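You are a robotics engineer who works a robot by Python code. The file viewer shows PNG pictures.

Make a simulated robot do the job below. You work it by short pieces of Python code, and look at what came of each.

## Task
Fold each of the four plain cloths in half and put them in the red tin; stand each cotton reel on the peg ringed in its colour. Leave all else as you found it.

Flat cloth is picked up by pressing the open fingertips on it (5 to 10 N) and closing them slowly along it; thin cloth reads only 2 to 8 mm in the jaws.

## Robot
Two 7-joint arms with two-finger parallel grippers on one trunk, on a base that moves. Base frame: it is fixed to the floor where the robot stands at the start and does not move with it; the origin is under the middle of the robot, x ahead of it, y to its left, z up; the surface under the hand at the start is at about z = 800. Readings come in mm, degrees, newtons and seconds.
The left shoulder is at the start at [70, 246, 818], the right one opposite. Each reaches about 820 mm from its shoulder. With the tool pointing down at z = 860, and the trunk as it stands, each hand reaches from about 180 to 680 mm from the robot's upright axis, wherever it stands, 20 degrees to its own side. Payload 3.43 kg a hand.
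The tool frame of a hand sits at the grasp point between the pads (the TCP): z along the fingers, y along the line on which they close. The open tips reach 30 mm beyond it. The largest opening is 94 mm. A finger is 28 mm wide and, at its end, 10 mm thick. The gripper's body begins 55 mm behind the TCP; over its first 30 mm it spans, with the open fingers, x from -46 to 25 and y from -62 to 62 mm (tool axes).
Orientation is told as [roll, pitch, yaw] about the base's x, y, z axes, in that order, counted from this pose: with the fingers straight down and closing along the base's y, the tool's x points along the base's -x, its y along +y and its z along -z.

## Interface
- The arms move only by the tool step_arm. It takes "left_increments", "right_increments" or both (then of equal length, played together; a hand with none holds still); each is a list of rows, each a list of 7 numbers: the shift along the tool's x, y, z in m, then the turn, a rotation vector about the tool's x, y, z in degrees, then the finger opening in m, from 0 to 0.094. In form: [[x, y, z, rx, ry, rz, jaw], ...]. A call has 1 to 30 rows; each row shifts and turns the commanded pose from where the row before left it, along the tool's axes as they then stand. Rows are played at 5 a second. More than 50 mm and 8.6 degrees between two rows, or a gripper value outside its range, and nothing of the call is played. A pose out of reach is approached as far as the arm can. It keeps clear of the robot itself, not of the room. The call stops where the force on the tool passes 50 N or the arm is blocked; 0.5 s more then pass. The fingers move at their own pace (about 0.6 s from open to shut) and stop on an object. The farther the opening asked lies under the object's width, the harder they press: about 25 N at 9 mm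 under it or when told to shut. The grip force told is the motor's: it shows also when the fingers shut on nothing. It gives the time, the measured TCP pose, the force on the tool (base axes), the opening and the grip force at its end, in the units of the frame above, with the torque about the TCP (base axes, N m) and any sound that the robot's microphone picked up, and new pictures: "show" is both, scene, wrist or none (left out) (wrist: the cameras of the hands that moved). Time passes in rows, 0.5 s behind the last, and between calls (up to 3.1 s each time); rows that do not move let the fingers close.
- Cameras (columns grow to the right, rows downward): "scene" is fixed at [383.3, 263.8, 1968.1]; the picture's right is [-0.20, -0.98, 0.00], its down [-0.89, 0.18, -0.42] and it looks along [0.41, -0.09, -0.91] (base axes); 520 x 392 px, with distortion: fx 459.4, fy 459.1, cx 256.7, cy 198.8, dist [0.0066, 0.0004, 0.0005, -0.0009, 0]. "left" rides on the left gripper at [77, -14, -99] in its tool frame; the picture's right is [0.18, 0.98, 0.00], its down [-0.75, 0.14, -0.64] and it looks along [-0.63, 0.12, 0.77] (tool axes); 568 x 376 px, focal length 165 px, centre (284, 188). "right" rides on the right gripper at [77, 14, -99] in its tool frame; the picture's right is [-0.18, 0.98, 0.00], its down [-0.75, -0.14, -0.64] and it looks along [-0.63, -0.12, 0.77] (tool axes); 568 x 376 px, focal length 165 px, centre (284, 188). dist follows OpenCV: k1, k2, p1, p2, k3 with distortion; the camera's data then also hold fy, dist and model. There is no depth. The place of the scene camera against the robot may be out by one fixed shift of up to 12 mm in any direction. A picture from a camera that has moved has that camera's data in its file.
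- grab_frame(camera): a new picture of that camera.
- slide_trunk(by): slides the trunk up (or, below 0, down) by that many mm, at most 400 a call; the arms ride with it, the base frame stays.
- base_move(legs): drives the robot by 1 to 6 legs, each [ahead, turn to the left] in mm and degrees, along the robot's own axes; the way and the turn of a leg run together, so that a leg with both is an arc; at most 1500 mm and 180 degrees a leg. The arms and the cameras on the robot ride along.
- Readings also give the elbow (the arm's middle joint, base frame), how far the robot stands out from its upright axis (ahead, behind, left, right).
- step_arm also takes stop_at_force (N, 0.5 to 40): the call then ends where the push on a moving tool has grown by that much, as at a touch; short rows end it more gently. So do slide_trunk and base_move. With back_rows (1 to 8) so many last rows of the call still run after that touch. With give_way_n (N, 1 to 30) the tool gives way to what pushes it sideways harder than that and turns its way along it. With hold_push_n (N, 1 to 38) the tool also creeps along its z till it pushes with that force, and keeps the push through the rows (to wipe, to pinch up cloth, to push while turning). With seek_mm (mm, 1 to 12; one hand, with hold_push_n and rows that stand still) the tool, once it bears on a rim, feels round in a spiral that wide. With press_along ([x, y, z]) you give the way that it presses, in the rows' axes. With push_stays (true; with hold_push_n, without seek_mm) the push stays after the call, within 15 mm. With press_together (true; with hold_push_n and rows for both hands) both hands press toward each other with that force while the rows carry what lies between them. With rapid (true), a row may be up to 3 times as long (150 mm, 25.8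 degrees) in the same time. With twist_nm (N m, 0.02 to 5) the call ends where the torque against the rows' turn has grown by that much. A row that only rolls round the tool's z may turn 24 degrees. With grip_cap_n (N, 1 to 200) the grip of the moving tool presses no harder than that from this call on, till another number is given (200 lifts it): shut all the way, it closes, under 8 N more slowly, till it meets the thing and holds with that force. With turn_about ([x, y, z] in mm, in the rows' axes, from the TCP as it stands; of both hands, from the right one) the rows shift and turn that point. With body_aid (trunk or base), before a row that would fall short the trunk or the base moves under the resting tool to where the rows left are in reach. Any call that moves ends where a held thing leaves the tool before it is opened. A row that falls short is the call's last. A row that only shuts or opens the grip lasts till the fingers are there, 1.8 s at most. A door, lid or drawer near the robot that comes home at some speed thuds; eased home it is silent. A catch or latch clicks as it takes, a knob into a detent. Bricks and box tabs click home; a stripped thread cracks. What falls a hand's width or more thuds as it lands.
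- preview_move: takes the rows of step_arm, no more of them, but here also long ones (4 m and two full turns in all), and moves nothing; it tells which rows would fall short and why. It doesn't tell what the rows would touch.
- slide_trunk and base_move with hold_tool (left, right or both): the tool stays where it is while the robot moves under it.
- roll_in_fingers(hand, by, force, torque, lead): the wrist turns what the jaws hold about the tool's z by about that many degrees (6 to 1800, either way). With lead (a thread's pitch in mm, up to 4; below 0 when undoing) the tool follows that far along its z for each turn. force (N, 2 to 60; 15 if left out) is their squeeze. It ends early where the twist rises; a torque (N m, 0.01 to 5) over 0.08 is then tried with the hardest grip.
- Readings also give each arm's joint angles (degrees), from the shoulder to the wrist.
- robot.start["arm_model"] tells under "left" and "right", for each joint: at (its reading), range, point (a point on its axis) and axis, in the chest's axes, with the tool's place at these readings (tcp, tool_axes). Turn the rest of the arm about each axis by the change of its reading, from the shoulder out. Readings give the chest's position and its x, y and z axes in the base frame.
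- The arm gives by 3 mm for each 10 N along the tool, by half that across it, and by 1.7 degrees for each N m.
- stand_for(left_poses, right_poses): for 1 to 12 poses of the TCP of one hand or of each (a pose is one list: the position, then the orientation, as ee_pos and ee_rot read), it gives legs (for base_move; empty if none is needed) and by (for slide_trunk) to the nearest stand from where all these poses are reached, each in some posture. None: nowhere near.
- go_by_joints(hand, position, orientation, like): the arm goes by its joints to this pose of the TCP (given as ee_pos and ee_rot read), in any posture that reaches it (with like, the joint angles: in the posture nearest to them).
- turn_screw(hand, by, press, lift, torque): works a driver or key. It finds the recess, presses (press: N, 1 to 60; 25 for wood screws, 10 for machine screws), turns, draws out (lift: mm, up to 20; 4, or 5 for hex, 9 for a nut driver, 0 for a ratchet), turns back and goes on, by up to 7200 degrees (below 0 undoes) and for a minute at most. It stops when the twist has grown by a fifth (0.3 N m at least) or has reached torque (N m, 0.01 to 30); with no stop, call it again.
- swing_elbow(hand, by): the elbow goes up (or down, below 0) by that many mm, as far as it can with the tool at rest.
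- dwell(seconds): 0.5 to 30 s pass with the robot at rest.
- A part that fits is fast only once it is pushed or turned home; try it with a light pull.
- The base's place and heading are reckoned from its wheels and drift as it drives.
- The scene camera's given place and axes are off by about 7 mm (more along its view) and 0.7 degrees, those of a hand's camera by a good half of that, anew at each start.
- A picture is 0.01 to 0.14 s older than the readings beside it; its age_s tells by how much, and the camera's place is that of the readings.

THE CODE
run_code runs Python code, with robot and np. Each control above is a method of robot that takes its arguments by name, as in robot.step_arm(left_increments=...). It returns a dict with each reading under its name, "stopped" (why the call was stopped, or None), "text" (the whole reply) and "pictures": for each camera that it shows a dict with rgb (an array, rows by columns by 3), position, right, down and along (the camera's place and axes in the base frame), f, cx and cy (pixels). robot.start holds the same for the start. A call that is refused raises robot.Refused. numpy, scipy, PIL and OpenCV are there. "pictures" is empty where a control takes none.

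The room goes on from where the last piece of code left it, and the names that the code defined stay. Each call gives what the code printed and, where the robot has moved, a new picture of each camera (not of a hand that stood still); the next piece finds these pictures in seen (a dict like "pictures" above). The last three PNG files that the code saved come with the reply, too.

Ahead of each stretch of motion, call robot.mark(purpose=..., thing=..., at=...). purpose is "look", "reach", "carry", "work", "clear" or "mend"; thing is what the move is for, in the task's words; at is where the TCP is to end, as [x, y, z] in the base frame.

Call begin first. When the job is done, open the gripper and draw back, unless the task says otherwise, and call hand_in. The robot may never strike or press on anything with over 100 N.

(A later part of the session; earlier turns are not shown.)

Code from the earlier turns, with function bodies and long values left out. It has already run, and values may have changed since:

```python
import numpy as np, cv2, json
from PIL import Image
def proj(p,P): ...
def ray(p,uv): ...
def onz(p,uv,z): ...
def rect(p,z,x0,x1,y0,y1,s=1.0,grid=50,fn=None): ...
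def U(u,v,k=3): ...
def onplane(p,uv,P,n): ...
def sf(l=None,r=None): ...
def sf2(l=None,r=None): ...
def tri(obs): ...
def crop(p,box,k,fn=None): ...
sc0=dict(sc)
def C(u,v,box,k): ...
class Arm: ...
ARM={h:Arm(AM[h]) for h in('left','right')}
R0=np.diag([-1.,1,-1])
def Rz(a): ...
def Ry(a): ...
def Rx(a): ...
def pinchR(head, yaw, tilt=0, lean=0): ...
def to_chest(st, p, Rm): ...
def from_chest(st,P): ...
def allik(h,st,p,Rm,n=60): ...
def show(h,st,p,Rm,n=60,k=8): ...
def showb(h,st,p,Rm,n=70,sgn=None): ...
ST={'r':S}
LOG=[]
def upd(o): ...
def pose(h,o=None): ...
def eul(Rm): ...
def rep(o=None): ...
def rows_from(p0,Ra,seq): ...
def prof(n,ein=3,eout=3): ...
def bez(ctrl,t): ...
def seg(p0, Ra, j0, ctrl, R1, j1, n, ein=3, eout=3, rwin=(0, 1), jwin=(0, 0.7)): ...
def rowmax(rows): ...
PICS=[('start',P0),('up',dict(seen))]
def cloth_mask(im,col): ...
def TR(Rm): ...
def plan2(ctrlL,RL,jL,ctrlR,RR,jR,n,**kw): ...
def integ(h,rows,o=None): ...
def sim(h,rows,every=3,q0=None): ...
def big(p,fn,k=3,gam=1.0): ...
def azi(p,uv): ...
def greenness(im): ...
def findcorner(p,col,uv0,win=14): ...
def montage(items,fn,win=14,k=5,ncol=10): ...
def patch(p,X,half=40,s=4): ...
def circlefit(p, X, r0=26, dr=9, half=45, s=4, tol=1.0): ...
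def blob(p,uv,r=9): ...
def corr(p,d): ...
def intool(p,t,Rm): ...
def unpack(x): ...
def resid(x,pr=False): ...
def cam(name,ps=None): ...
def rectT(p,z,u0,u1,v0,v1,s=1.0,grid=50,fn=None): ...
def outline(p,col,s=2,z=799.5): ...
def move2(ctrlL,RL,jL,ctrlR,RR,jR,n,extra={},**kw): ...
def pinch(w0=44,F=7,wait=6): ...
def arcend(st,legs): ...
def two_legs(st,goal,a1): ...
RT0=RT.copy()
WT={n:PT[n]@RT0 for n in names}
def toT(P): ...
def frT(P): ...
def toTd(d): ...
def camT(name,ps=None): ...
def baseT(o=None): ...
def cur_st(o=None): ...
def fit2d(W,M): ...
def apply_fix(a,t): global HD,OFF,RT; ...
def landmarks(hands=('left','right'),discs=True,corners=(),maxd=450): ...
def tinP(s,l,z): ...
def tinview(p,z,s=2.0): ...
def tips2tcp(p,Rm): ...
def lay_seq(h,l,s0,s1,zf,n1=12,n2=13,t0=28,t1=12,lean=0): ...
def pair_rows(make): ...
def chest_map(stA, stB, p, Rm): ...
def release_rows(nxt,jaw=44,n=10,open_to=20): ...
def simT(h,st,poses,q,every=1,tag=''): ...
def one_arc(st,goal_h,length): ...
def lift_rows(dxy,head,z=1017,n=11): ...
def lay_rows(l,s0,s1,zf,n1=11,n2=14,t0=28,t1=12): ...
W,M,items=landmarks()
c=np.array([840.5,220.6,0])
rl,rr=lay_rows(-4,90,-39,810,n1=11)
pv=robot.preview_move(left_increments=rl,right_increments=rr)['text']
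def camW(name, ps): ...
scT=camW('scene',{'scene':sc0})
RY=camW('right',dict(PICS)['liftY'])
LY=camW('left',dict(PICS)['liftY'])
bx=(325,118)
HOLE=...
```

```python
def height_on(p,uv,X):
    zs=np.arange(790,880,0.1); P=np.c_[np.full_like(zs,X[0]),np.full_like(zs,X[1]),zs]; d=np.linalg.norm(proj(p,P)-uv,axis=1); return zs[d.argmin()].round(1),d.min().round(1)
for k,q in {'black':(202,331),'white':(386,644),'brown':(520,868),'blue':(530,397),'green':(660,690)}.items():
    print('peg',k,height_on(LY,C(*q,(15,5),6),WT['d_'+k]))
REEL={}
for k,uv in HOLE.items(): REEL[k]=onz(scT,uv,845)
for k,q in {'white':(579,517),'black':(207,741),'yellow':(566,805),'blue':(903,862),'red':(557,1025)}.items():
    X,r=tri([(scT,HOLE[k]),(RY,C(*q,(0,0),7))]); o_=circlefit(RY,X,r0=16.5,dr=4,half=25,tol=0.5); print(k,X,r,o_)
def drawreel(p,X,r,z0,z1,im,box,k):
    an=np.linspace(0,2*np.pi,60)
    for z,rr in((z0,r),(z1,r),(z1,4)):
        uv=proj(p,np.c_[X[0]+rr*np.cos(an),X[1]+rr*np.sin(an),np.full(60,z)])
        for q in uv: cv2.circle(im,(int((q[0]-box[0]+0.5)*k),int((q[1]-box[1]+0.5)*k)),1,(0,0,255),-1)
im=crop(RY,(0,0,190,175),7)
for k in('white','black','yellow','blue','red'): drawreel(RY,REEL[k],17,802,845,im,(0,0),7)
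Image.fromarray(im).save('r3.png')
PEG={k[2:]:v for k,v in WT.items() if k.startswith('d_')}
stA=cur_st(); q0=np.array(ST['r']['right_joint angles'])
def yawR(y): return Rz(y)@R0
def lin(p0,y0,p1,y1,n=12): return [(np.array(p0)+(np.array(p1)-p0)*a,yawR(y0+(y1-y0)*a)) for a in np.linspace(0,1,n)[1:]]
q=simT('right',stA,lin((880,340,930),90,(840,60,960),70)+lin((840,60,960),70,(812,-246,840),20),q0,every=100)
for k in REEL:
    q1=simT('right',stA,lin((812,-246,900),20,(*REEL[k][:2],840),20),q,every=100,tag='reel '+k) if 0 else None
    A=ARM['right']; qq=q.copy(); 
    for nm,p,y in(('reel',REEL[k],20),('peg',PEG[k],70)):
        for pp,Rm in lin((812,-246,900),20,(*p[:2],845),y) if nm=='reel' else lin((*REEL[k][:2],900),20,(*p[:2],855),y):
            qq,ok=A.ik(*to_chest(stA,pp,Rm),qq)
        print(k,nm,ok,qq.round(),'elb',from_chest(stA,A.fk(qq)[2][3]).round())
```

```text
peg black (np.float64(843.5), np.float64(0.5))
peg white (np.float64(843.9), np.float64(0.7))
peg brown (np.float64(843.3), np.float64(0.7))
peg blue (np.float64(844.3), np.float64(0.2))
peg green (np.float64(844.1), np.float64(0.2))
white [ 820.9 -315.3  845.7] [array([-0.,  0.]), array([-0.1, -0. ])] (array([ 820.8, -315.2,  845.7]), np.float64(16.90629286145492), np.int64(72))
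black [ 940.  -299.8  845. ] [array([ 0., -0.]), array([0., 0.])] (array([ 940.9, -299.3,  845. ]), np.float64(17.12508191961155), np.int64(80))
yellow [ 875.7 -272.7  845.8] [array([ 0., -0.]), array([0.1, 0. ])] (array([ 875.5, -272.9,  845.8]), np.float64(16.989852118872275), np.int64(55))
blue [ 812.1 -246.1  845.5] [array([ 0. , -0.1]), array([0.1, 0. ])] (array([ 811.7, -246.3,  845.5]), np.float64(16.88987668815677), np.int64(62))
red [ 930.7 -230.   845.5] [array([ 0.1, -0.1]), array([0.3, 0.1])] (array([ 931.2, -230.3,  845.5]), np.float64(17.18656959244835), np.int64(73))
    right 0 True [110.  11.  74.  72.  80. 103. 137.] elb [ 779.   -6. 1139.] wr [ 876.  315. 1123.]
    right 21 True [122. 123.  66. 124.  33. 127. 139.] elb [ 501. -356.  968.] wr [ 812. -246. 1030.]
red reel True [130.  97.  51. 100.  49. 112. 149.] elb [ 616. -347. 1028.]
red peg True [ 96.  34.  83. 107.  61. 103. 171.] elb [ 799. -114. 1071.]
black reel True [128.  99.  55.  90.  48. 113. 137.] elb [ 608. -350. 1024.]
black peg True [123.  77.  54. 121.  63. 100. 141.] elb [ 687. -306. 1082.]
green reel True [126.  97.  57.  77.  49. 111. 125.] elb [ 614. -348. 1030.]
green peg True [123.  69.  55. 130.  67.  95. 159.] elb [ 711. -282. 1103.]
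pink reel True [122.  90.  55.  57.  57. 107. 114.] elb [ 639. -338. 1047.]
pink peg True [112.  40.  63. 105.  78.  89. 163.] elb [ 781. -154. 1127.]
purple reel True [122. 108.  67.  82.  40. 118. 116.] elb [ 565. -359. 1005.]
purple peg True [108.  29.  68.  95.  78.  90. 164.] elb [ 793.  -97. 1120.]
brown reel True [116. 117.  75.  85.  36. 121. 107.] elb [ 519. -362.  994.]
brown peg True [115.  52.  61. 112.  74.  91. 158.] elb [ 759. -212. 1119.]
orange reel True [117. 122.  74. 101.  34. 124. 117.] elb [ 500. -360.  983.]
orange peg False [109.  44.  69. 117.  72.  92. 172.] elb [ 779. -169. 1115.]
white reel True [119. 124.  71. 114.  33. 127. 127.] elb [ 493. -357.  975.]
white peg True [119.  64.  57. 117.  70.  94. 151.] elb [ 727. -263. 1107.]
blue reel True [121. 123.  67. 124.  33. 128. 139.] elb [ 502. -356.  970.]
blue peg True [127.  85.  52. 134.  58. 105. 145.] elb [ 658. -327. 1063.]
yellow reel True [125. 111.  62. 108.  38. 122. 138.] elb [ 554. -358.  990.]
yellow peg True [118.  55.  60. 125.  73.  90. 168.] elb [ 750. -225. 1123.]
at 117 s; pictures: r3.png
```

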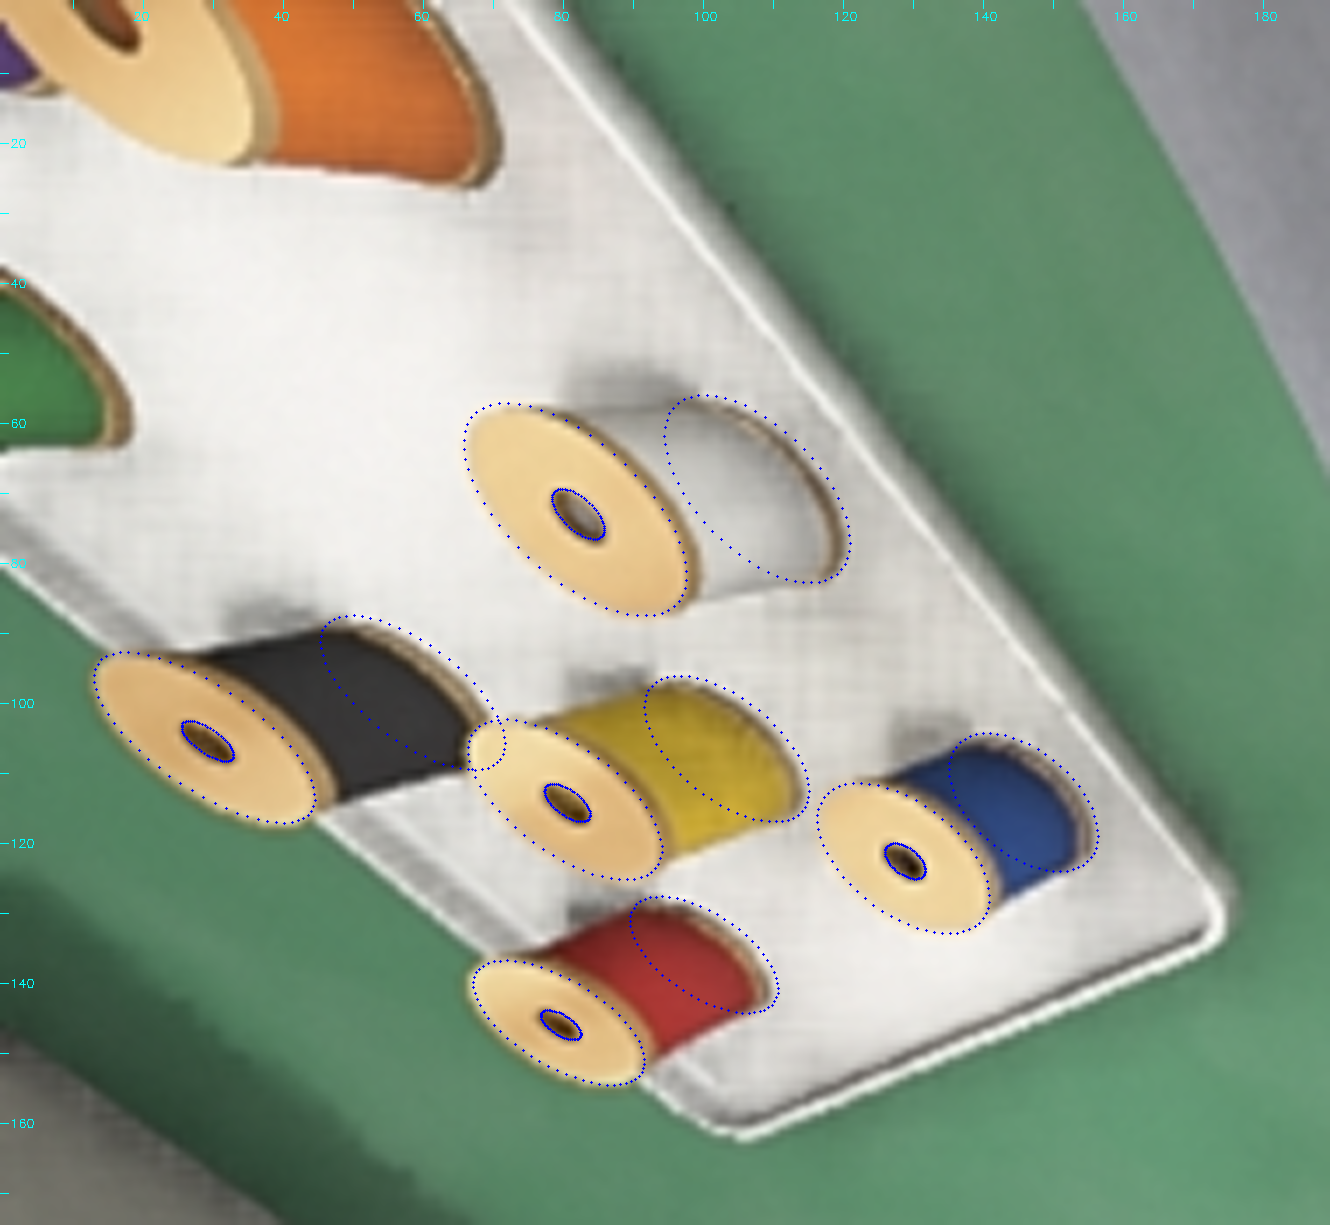

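```python
for k in REEL: REEL[k]=onz(scT,HOLE[k],845.5)
def hop(p0,y0,p1,y1,n=14,top=60):
    p0=np.array(p0,float);p1=np.array(p1,float); zt=max(p0[2],p1[2])+top
    return [(bez([p0,[p0[0],p0[1],zt],[p1[0],p1[1],zt],p1],a),yawR(y0+(y1-y0)*a)) for a in np.linspace(0,1,n)[1:]]
order=['blue','white','orange','brown','yellow','purple','red','black','green','pink']
def simcycle(hd,yr,yp,verbose=True):
    st=(361,128,hd,1048); A=ARM['right']; q=np.array(ST['r']['right_joint angles'])
    p,y=np.array([825,78,950.]),90
    pre=chest_map(cur_st(),st,p,yawR(y))
    for pp,Rm in lin((899,350,900),98,pre[0],y+21.8-hd): q,ok=A.ik(*to_chest(cur_st(),pp,Rm),q)
    for k in order:
        for nm,p1,y1 in(('reel',np.r_[REEL[k][:2],845],yr(k)),('peg',np.r_[PEG[k][:2],852],yp(k))):
            mm=999;good=True;vmin=0;zmin=9999;dq=0
            for pp,Rm in hop(p,y,p1,y1,top=100):
                qo=q; q,ok=A.ik(*to_chest(st,pp,Rm),q); good&=ok; mm=min(mm,A.margin(q).min()); e=from_chest(st,A.fk(q)[2][3]); vmin=min(vmin,e[1]); zmin=min(zmin,e[2]); dq=max(dq,np.abs(q-qo).max())
            if verbose: print(f'{k:7}{nm:5}',good,q.round(),'margin',round(mm),'elb vmin',round(vmin),'zmin',round(zmin),'dq',round(dq))
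            p,y=p1,y1
for hd in (6,): simcycle(hd,lambda k:40,lambda k:90)
```

```text
blue   reel  True [130.  91.  48. 116.  54. 108. 137.] margin 27 elb vmin -395 zmin 1043 dq 9
blue   peg   True [117.  55.  59. 121.  73.  90. 129.] margin 23 elb vmin -395 zmin 1046 dq 5
white  reel  True [136.  96.  44. 107.  50. 112. 123.] margin 23 elb vmin -397 zmin 1027 dq 5
white  peg   True [113.  38.  62. 102.  80.  87. 128.] margin 31 elb vmin -397 zmin 1031 dq 7
orange reel  True [144.  97.  38.  96.  47. 114. 110.] margin 24 elb vmin -397 zmin 1020 dq 7
orange peg   True [113.  19.  65. 101.  85.  83. 146.] margin 23 elb vmin -397 zmin 1024 dq 10
brown  reel  True [158.  94.  24.  81.  50. 111.  99.] margin 12 elb vmin -396 zmin 1029 dq 11
brown  peg   True [116.  25.  58.  96.  90.  81. 133.] margin 11 elb vmin -395 zmin 1033 dq 10
yellow reel  True [140.  75.  31.  99.  72.  93. 135.] margin 26 elb vmin -375 zmin 1101 dq 6
yellow peg   True [120.  28.  58. 110.  88.  79. 144.] margin 24 elb vmin -375 zmin 1106 dq 6
purple reel  True [137.  74.  28.  75.  78.  93. 111.] margin 18 elb vmin -378 zmin 1098 dq 7
purple peg   True [111.   3.  62.  75.  94.  84. 134.] margin 23 elb vmin -375 zmin 1104 dq 10
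red    reel  True [127.  60.  38.  89.  84.  86. 139.] margin 27 elb vmin -334 zmin 1127 dq 7
red    peg   True [114.   6.  64.  90.  93.  81. 147.] margin 21 elb vmin -333 zmin 1135 dq 7
black  reel  True [126.  62.  36.  79.  85.  88. 127.] margin 22 elb vmin -342 zmin 1119 dq 8
black  peg   True [124.  44.  48. 106.  86.  81. 123.] margin 32 elb vmin -341 zmin 1127 dq 4
green  reel  True [123.  61.  36.  66.  89.  89. 113.] margin 31 elb vmin -343 zmin 1111 dq 6
green  peg   True [124.  39.  52. 116.  86.  78. 139.] margin 27 elb vmin -350 zmin 1120 dq 7
pink   reel  True [113.  57.  37.  44.  96.  92.  96.] margin 25 elb vmin -354 zmin 1094 dq 11
pink   peg   True [114.  14.  59.  87.  94.  81. 135.] margin 32 elb vmin -339 zmin 1107 dq 11
at 117 s; pictures: none, as the robot has not moved
```

```python
a=rect(scT,812,760,1020,-510,-170,2); b=rect(RY,812,760,1020,-510,-170,2); Image.fromarray(np.hstack([a,b])).save('y1.png')
stA=cur_st(); stR=(stA[0],stA[1],6,stA[3])
nxt={'right':chest_map(stA,stR,np.array([835,80,945.]),yawR(85)),'left':(from_chest(stA,[480,225,0])*[1,1,0]+[0,0,960],yawR(100))}
print({h:nxt[h][0] for h in nxt})
rl,rr=release_rows(nxt,jaw=48,n=9); print(rowmax(rl),rowmax(rr)); sim('left',rl,3); sim('right',rr,3)
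print(robot.preview_move(left_increments=rl,right_increments=rr)['text'])
```

```text
{'right': array([832.1, 201.5, 945. ]), 'left': array([729.4, 508.7, 960. ])}
(np.float64(27.5), np.float64(2.4), 14) (np.float64(28.6), np.float64(2.4), 14)
   left 0 True [132.  -2.   5.  80.  11. -47.  95.] elb [ 562.  456. 1220.] wr [ 836.  526. 1039.] tcp [875. 531. 853.]
   left 3 True [133.  -2.   5.  81.  11. -47.  94.] elb [ 557.  456. 1227.] wr [ 830.  525. 1045.] tcp [869. 530. 859.]
   left 6 True [141.  -1.   5.  85.  12. -52.  96.] elb [ 534.  451. 1254.] wr [ 818.  523. 1092.] tcp [857. 528. 906.]
   left 9 True [153.   0.   5.  96.  14. -61. 100.] elb [ 485.  438. 1294.] wr [ 773.  516. 1139.] tcp [791. 518. 950.]
   left 12 True [161.   1.   4. 106.  15. -65. 102.] elb [ 451.  428. 1314.] wr [ 732.  509. 1150.] tcp [733. 509. 960.]
   left 13 True [162.   1.   4. 106.  15. -65. 102.] elb [ 448.  428. 1315.] wr [ 729.  509. 1150.] tcp [729. 509. 960.]
   right 0 True [102.   5.  70.  70.  70.  89. 140.] elb [ 779.   25. 1101.] wr [ 860.  345. 1038.] tcp [899. 350. 852.]
   right 3 True [103.   6.  71.  71.  70.  89. 141.] elb [ 779.   23. 1106.] wr [ 854.  344. 1044.] tcp [893. 349. 858.]
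   right 6 True [109.   9.  72.  77.  72.  93. 140.] elb [ 778.    3. 1133.] wr [ 845.  329. 1090.] tcp [885. 334. 904.]
   right 9 True [114.  24.  74.  93.  76.  99. 137.] elb [ 782.  -71. 1155.] wr [ 838.  259. 1126.] tcp [856. 262. 937.]
   right 12 True [117.  34.  73. 103.  79. 102. 134.] elb [ 777. -125. 1156.] wr [ 832.  205. 1135.] tcp [834. 205. 945.]
   right 13 True [117.  35.  73. 104.  79. 102. 134.] elb [ 777. -129. 1156.] wr [ 832.  202. 1135.] tcp [832. 201. 945.]
every row is in reach
at 117 s; pictures: scene, y1.png
```

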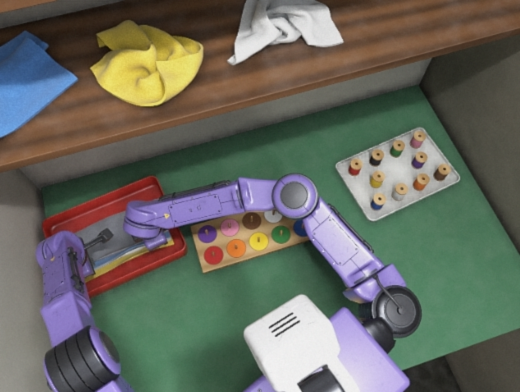

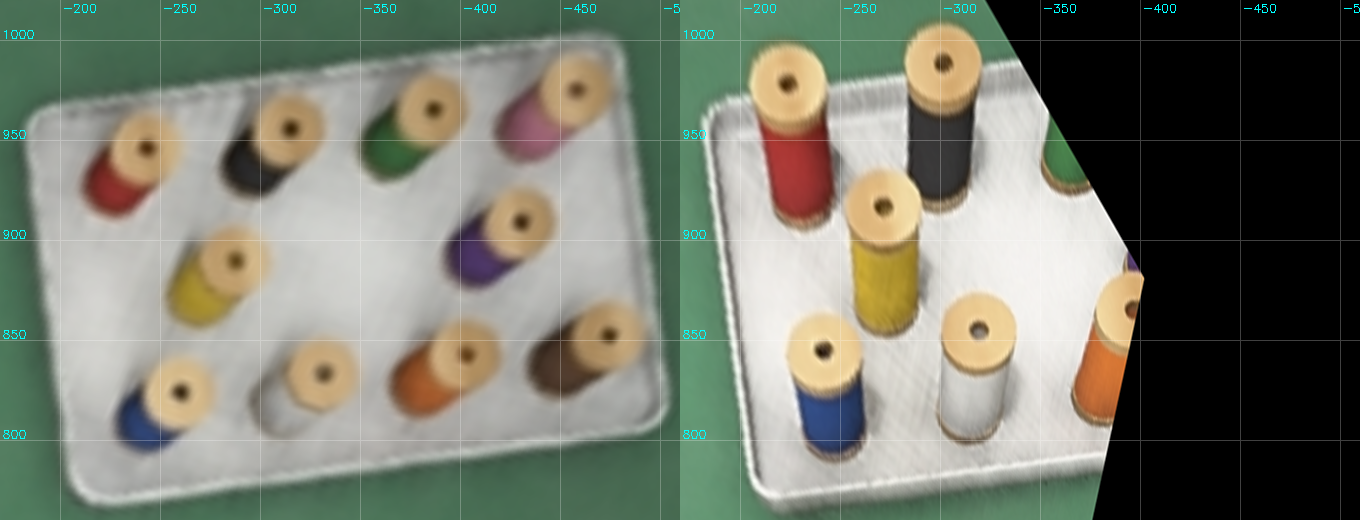

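```python
nxt['left']=(from_chest(stA,[505,225,0])*[1,1,0]+[0,0,950],yawR(100))
rl,rr=release_rows(nxt,jaw=48,n=9)
robot.mark(purpose='clear',thing='grey cloth',at=list(frT(nxt['right'][0])))
o=upd(robot.step_arm(left_increments=rl,right_increments=rr,show='wrist')); rep(o)
Image.fromarray(np.hstack([tinview(camT('left',o['pictures']),810),tinview(camT('right',o['pictures']),810)])).save('t9.png')
if o['stopped'] is None:
    robot.mark(purpose='reach',thing='blue cotton reel',at=list(frT((812,-246,850))))
    o=upd(robot.base_move(legs=[[0,-15.8]])); rep(o)
```

```text
t 120.7 stopped None baseT [361.3 127.9] 21.8 chest z 1049.8 out [560.0, 270.0, 310.0, 460.0]
  left T [751.9 517.1 949.1] rot [-0.4, 0.0, 107.2] F [-0.3, 0.0, -1.2] w 48.0 gf 0.0 
      q [156.8, 0.8, 3.9, 101.4, 14.8, -64.6, 101.9] elbT [ 469.  436. 1304.]
  right T [832.2 201.4 945.3] rot [-0.1, -0.3, 106.6] F [0.0, 0.8, 1.1] w 47.9 gf 0.1 
      q [116.6, 35.2, 73.6, 104.0, 79.2, 101.8, 134.2] elbT [ 777. -130. 1156.]
t 122.3 stopped None baseT [357.7 128.9] 6.0 chest z 1048.8 out [560.0, 270.0, 310.0, 460.0]
  left T [843.1 394.2 949.3] rot [-0.3, 0.0, 91.3] F [-1.0, 0.2, -0.7] w 48.0 gf 0.0 
      q [156.8, 1.7, 4.5, 101.3, 13.6, -64.9, 103.0] elbT [ 548.  398. 1303.]
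  right T [833.7  68.8 944.9] rot [-0.1, -0.3, 90.7] F [0.0, 0.1, 0.8] w 47.9 gf 0.1 
      q [116.7, 35.1, 73.7, 103.9, 79.3, 101.8, 134.1] elbT [ 690. -235. 1155.]
at 122 s; pictures: scene, right, left, t9.png
```

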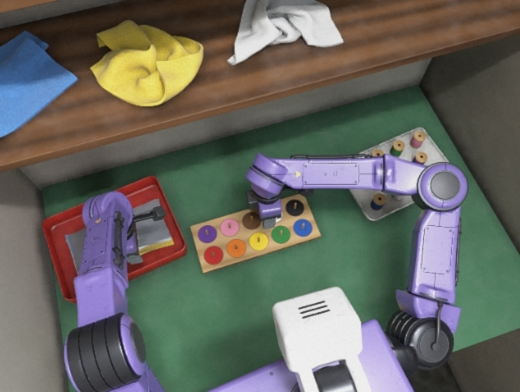

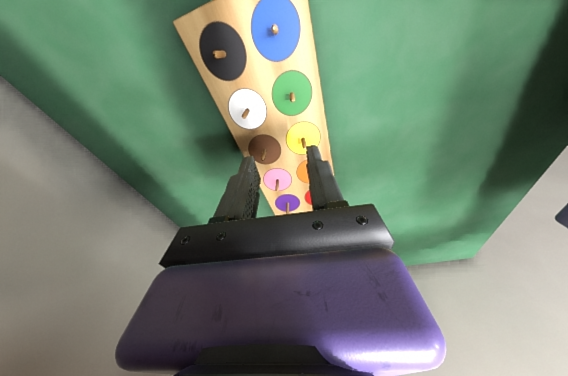

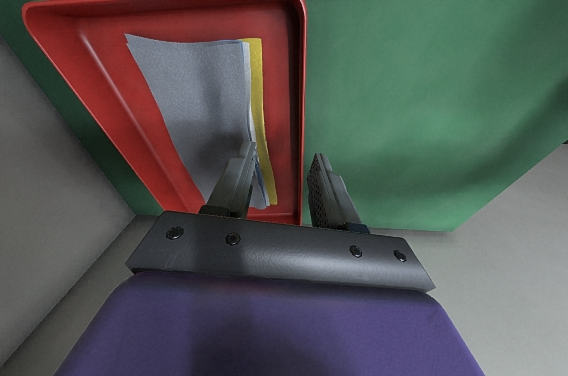

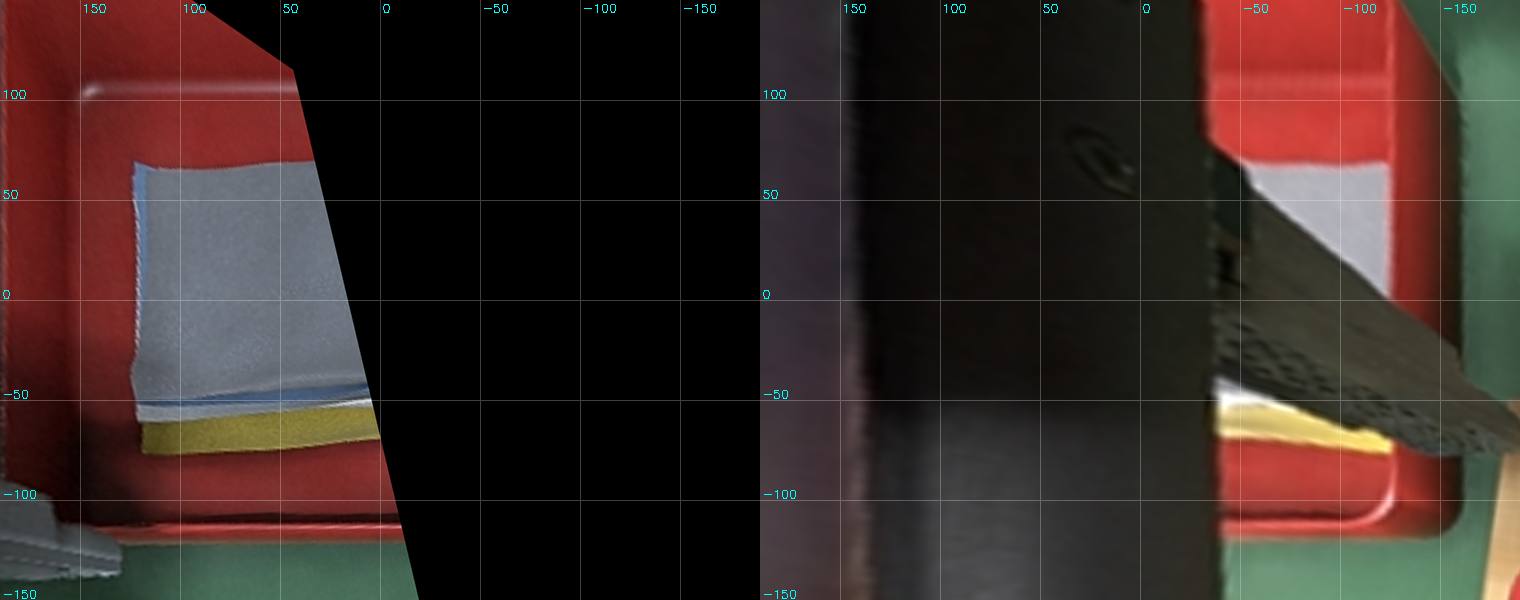

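```python
W,M,items=landmarks()
for w,m,i in zip(W,M,items): print(i[2],w[:2],(m-w)[:2])
big(seen['right'],'r4.png',2.5,0.8); big(seen['left'],'l4.png',2.5,0.8)
Image.fromarray(np.hstack([tinview(camT('scene'),808),tinview(camT('left'),808)])).save('t10.png')
```

```text
0r d_black [871.1 -27.9] [1.7 0.7]
1r d_blue [809.2 -27.9] [1.4 0.4]
2r d_brown [871.3  96.1] [1.1 0.5]
3r d_green [809.2  34.3] [1.2 0.2]
4r d_pink [871.4 158.4] [0.8 0.3]
5r d_purple [871.5 220.5] [0.5 0.6]
6r d_white [871.1  34.4] [1.3 0.5]
at 122 s; pictures: r4.png, l4.png, t10.png
```

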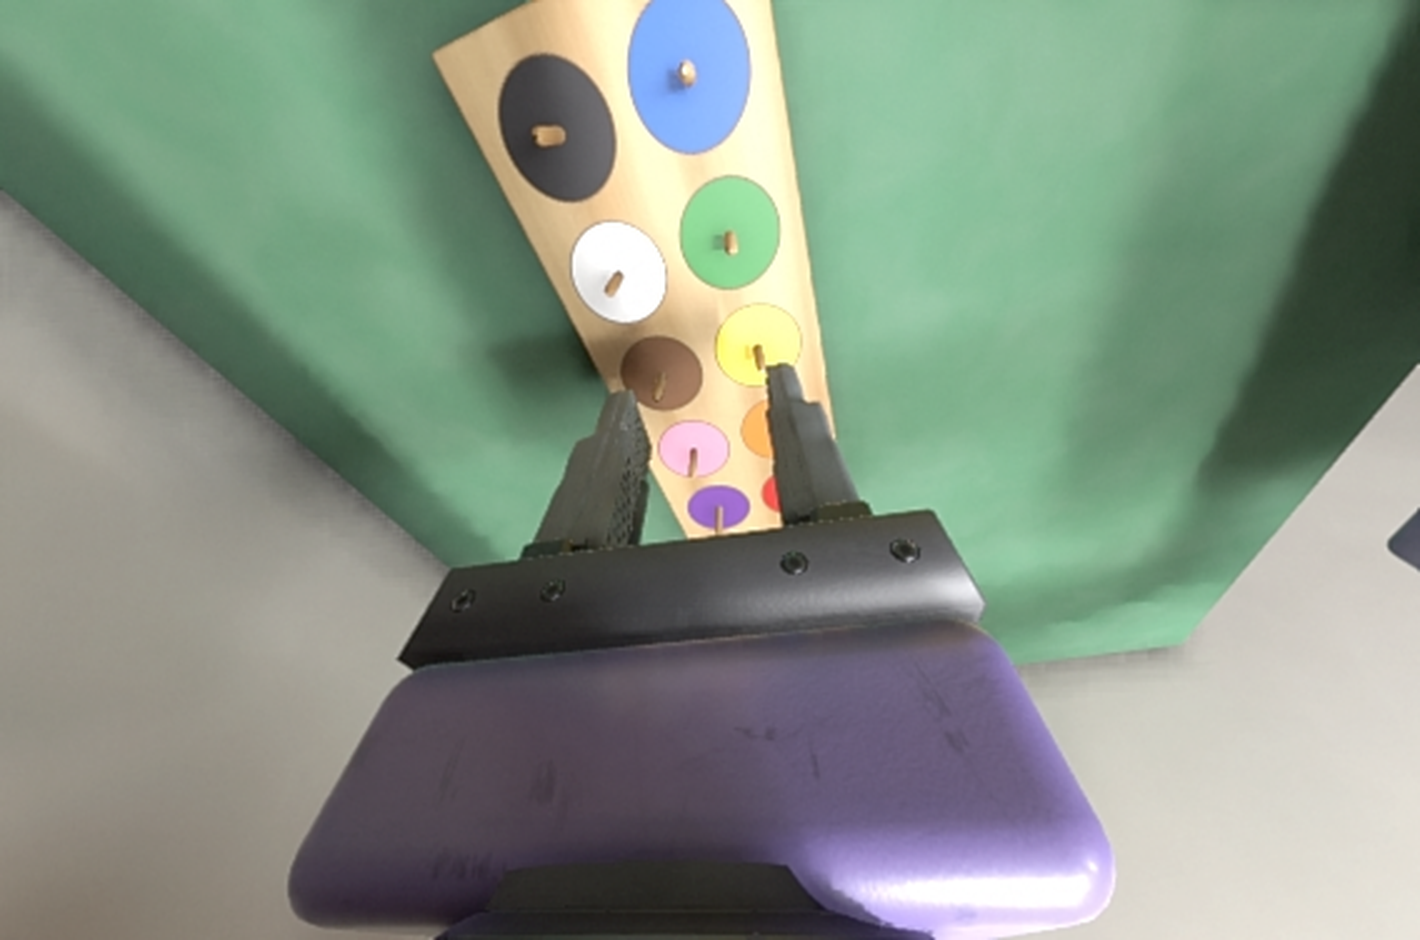

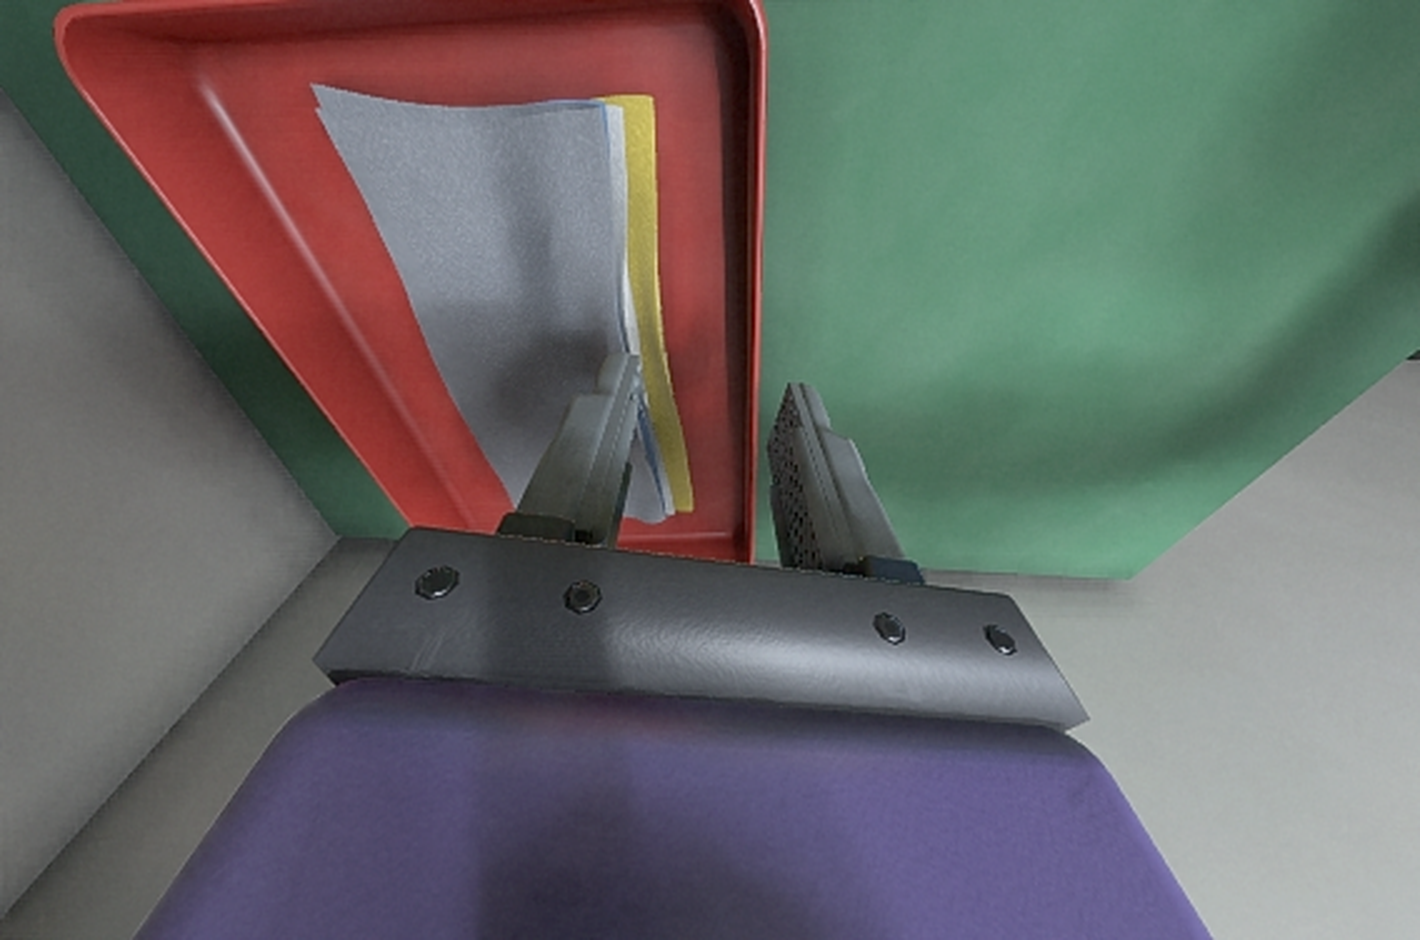

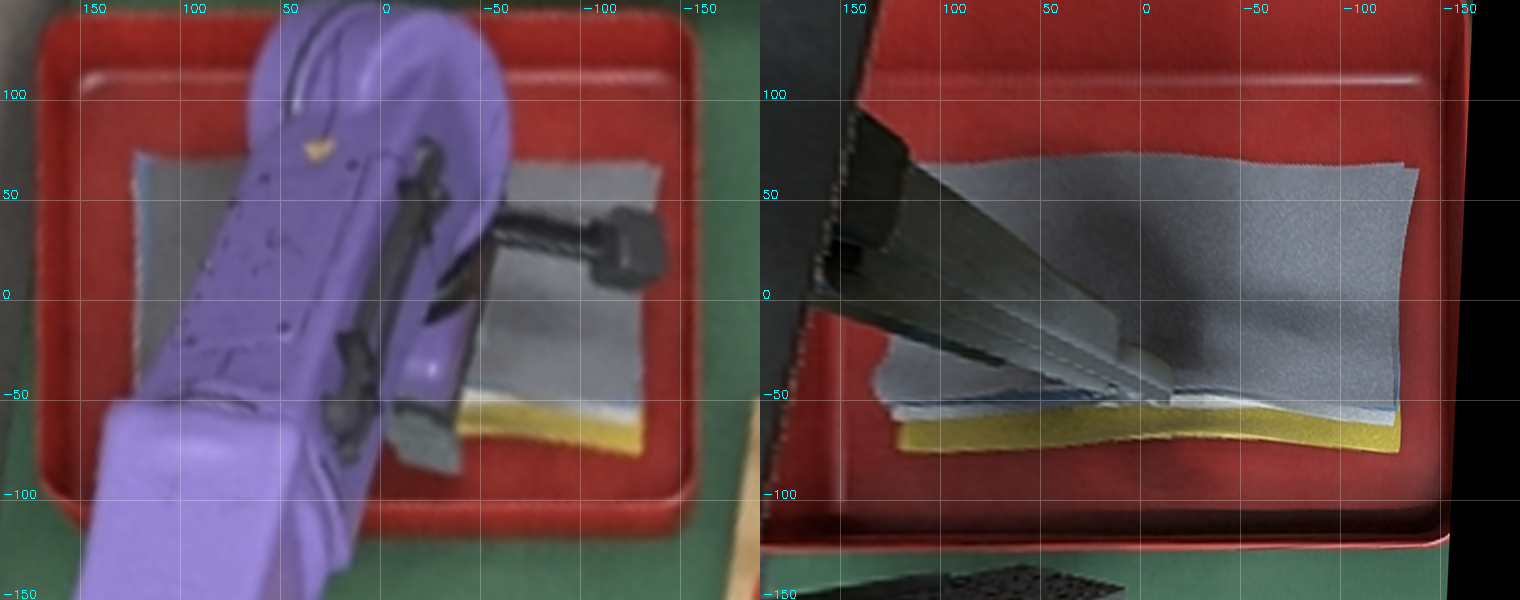

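```python
a_,t_,res=fit2d(W,M); print(a_,t_,np.abs(res).max()); apply_fix(a_,t_)
RV=[('board0',camT('right'))]
rl,rr=plan2([(800,480,945)],yawR(88),48,[(815,-200,960),(812,-246,940),(812,-246,893)],yawR(40),48,13)
print(rowmax(rl),rowmax(rr)); sim('left',rl,6); sim('right',rr,3)
pv=robot.preview_move(left_increments=rl,right_increments=rr)['text']; print(pv)
if pv.startswith('every row'):
    o=upd(robot.step_arm(left_increments=rl,right_increments=rr)); rep(o)
```

```text
0.23943364021284558 [ 1.4 -3.1  0. ] 0.19576411813238792
(np.float64(10.0), np.float64(0.4), 13) (np.float64(35.4), np.float64(4.5), 13)
   left 0 True [157.   2.   4. 101.  14. -65. 103.] elb [ 549.  400. 1304.] wr [ 842.  396. 1139.] tcp [842. 395. 949.]
   left 6 True [160.   6.  -1. 106.  11. -63. 100.] elb [ 532.  420. 1310.] wr [ 819.  442. 1137.] tcp [819. 442. 947.]
   left 12 True [163.   9.  -6. 109.   9. -62.  97.] elb [ 518.  437. 1313.] wr [ 800.  480. 1135.] tcp [800. 480. 945.]
   right 0 True [117.  36.  73. 105.  79. 102. 134.] elb [ 684. -240. 1155.] wr [ 832.   61. 1135.] tcp [832.  62. 945.]
   right 3 True [121.  50.  70. 112.  77. 105. 136.] elb [ 645. -299. 1147.] wr [ 827.  -16. 1139.] tcp [827. -15. 949.]
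   right 6 True [128.  68.  63. 116.  69. 112. 134.] elb [ 581. -357. 1121.] wr [ 820. -122. 1139.] tcp [ 820. -121.  949.]
   right 9 True [133.  83.  57. 114.  58. 119. 128.] elb [ 523. -389. 1077.] wr [ 813. -225. 1120.] tcp [ 813. -225.  930.]
   right 12 True [130.  87.  55. 114.  56. 114. 133.] elb [ 511. -393. 1062.] wr [ 812. -246. 1083.] tcp [ 812. -246.  893.]
every row is in reach
t 125.5 stopped None baseT [356.8 130.5] 6.0 chest z 1048.9 out [520.0, 270.0, 370.0, 600.0]
  left T [800.2 480.1 945. ] rot [-0.1, 0.3, 95.1] F [-0.8, 0.1, 0.1] w 48.0 gf 0.0 
      q [162.6, 8.3, -6.3, 108.9, 9.5, -62.0, 95.8] elbT [ 519.  435. 1313.]
  right T [ 811.6 -245.8  893.4] rot [0.0, 0.0, 47.2] F [0.0, 0.0, 1.1] w 47.9 gf 0.0 
      q [130.6, 86.9, 54.1, 114.1, 56.0, 114.3, 133.4] elbT [ 511. -393. 1062.]
at 125 s; pictures: scene, right, left
```

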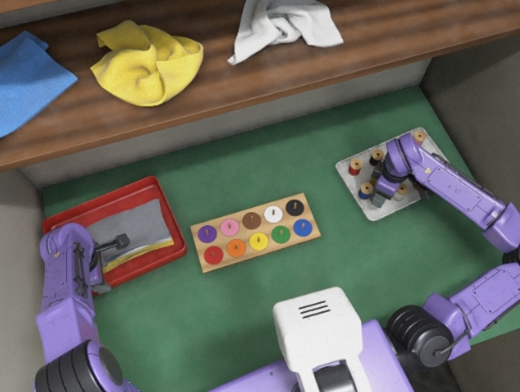

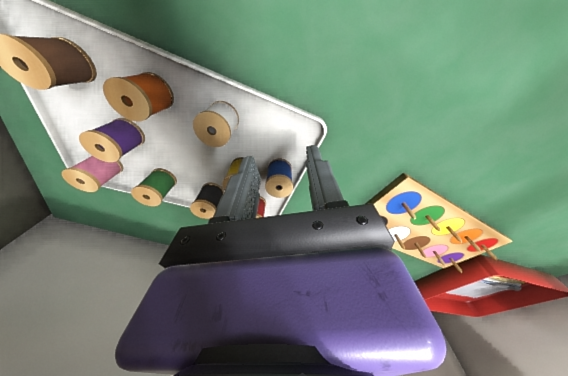

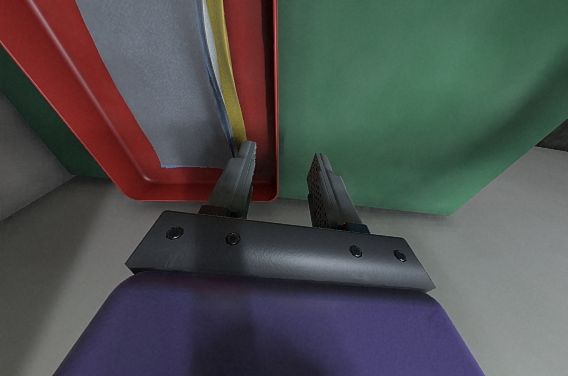

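```python
def holefit(p,X,half=11,s=6):
    im,valid,g=patch(p,X,half,s)
    if not valid.all(): return None
    o_=circlefit(p,X,r0=4.0,dr=2.8,half=12,s=6,tol=0.35)
    return o_
def reelscan(p,keys,fn=None):
    out={};tiles=[]
    for k in keys:
        X=REEL[k]
        if (X-p['position'])@p['along']<10: continue
        a=holefit(p,X); b=circlefit(p,X,r0=17,dr=3.5,half=25,tol=0.4)
        print(k,'hole',None if a is None else ((a[0]-X)[:2],round(a[1],1),int(a[2])),'rim',None if b is None else ((b[0]-X)[:2],round(b[1],1),int(b[2])),'dist',round(np.linalg.norm((X-p['position'])[:2])))
        out[k]=(a,b); t=patch(p,X,24,4)[0].copy(); cv2.circle(t,(96,96),68,(0,0,255),1); cv2.circle(t,(96,96),16,(0,0,255),1); cv2.putText(t,k,(2,12),0,0.45,(255,0,255),1); tiles.append(t)
    if fn and tiles:
        while len(tiles)%5: tiles.append(np.zeros_like(tiles[0]))
        Image.fromarray(np.vstack([np.hstack(tiles[i:i+5]) for i in range(0,len(tiles),5)])).save(fn)
    return out
RV.append(('overBlue',camT('right')))
rs=reelscan(camT('right'),list(REEL),'h1.png')
W,M,items=landmarks(hands=('right',))
for w,m,i in zip(W,M,items): print(i[2],w[:2],(m-w)[:2])
```

```text
red hole None rim (array([ 9.6, -3.8]), np.float64(19.3), 14) dist 201
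black hole (array([-0.3, -1. ]), np.float64(4.0), 81) rim (array([-0.1, -0.7]), np.float64(17.0), 55) dist 204
green hole (array([-0.3, -0.3]), np.float64(4.0), 87) rim (array([-0.3, -0.5]), np.float64(17.0), 78) dist 229
pink hole (array([-0.5,  0.1]), np.float64(4.1), 85) rim (array([-0.5,  0.1]), np.float64(17.0), 83) dist 271
purple hole (array([-0.3, -0.3]), np.float64(4.1), 90) rim (array([-0.3, -0.1]), np.float64(16.9), 76) dist 203
brown hole None rim (array([0.8, 0. ]), np.float64(16.9), 49) dist 199
orange hole (array([ 0.6, -0.2]), np.float64(4.2), 90) rim (array([ 0.5, -0.2]), np.float64(16.8), 72) dist 138
white hole (array([ 0.3, -0.8]), np.float64(4.2), 90) rim (array([-0.6, -0.4]), np.float64(17.5), 60) dist 90
blue hole (array([-0.9,  1.3]), np.float64(4.2), 41) rim (array([-1.1,  5.2]), np.float64(14.8), 20) dist 84
yellow hole (array([1.2, 5. ]), np.float64(3.6), 49) rim (array([-1.8, -1.7]), np.float64(15.9), 21) dist 140
0r d_blue [809.2 -27.9] [-0.4 -0.6]
1r d_brown [871.3  96.1] [-0.7 -1. ]
2r d_green [809.2  34.3] [-0.4 -0.8]
at 125 s; pictures: h1.png
```

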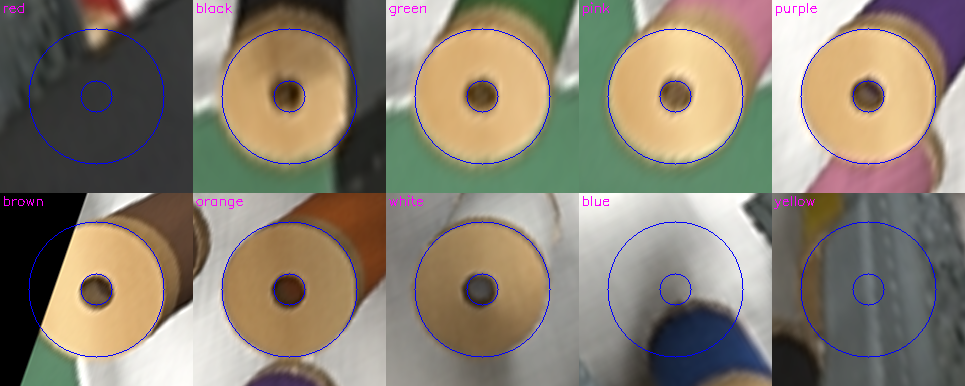

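```python
crop(seen['scene'],(325,118,470,228),9,'s1.png'); crop(seen['right'],(180,90,380,240),7,'s2.png')
crop(LOG[-2]['pictures']['scene'],(325,118,470,228),6,'s3.png')
print(ST['r']['text'])
```

```text
clock: 125.5
left_ee_pos: [734.2, 570.3, 945.0]
left_ee_rot: [-0.1, 0.3, 95.1]
left_contact_force: [-0.8, 0.1, 0.1]
left_wrist_torque: [-0.01, -0.12, 0.0]
left_width: 48.0
left_finger_force: 0.0
left_joint angles: [162.6, 8.3, -6.3, 108.9, 9.5, -62.0, 95.8]
left_elbow: [461.0, 490.0, 1313.0]
right_ee_pos: [837.9, -148.2, 893.4]
right_ee_rot: [0.0, 0.0, 47.2]
right_contact_force: [0.0, 0.0, 1.1]
right_wrist_torque: [-0.02, 0.01, -0.01]
right_width: 47.9
right_finger_force: 0.0
right_joint angles: [130.6, 86.9, 54.1, 114.1, 56.0, 114.3, 133.4]
right_elbow: [558.0, -333.0, 1062.0]
left joints allow a turn about the tool's z of: [330.0, -100.0]
right joints allow a turn about the tool's z of: [40.0, -300.0]
trunk travel left (down, up): [-629.0, 211.0]
robot x, y, heading: [338.9, 167.2, 11.7]
stands out: [520.0, 270.0, 370.0, 600.0]
chest position: [340.2, 167.5, 1048.9]
chest axes: [[0.9791, 0.2035, -0.0001], [-0.2035, 0.9791, 0.0001], [0.0002, -0.0001, 1.0]]
at 125 s; pictures: s1.png, s2.png, s3.png
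```

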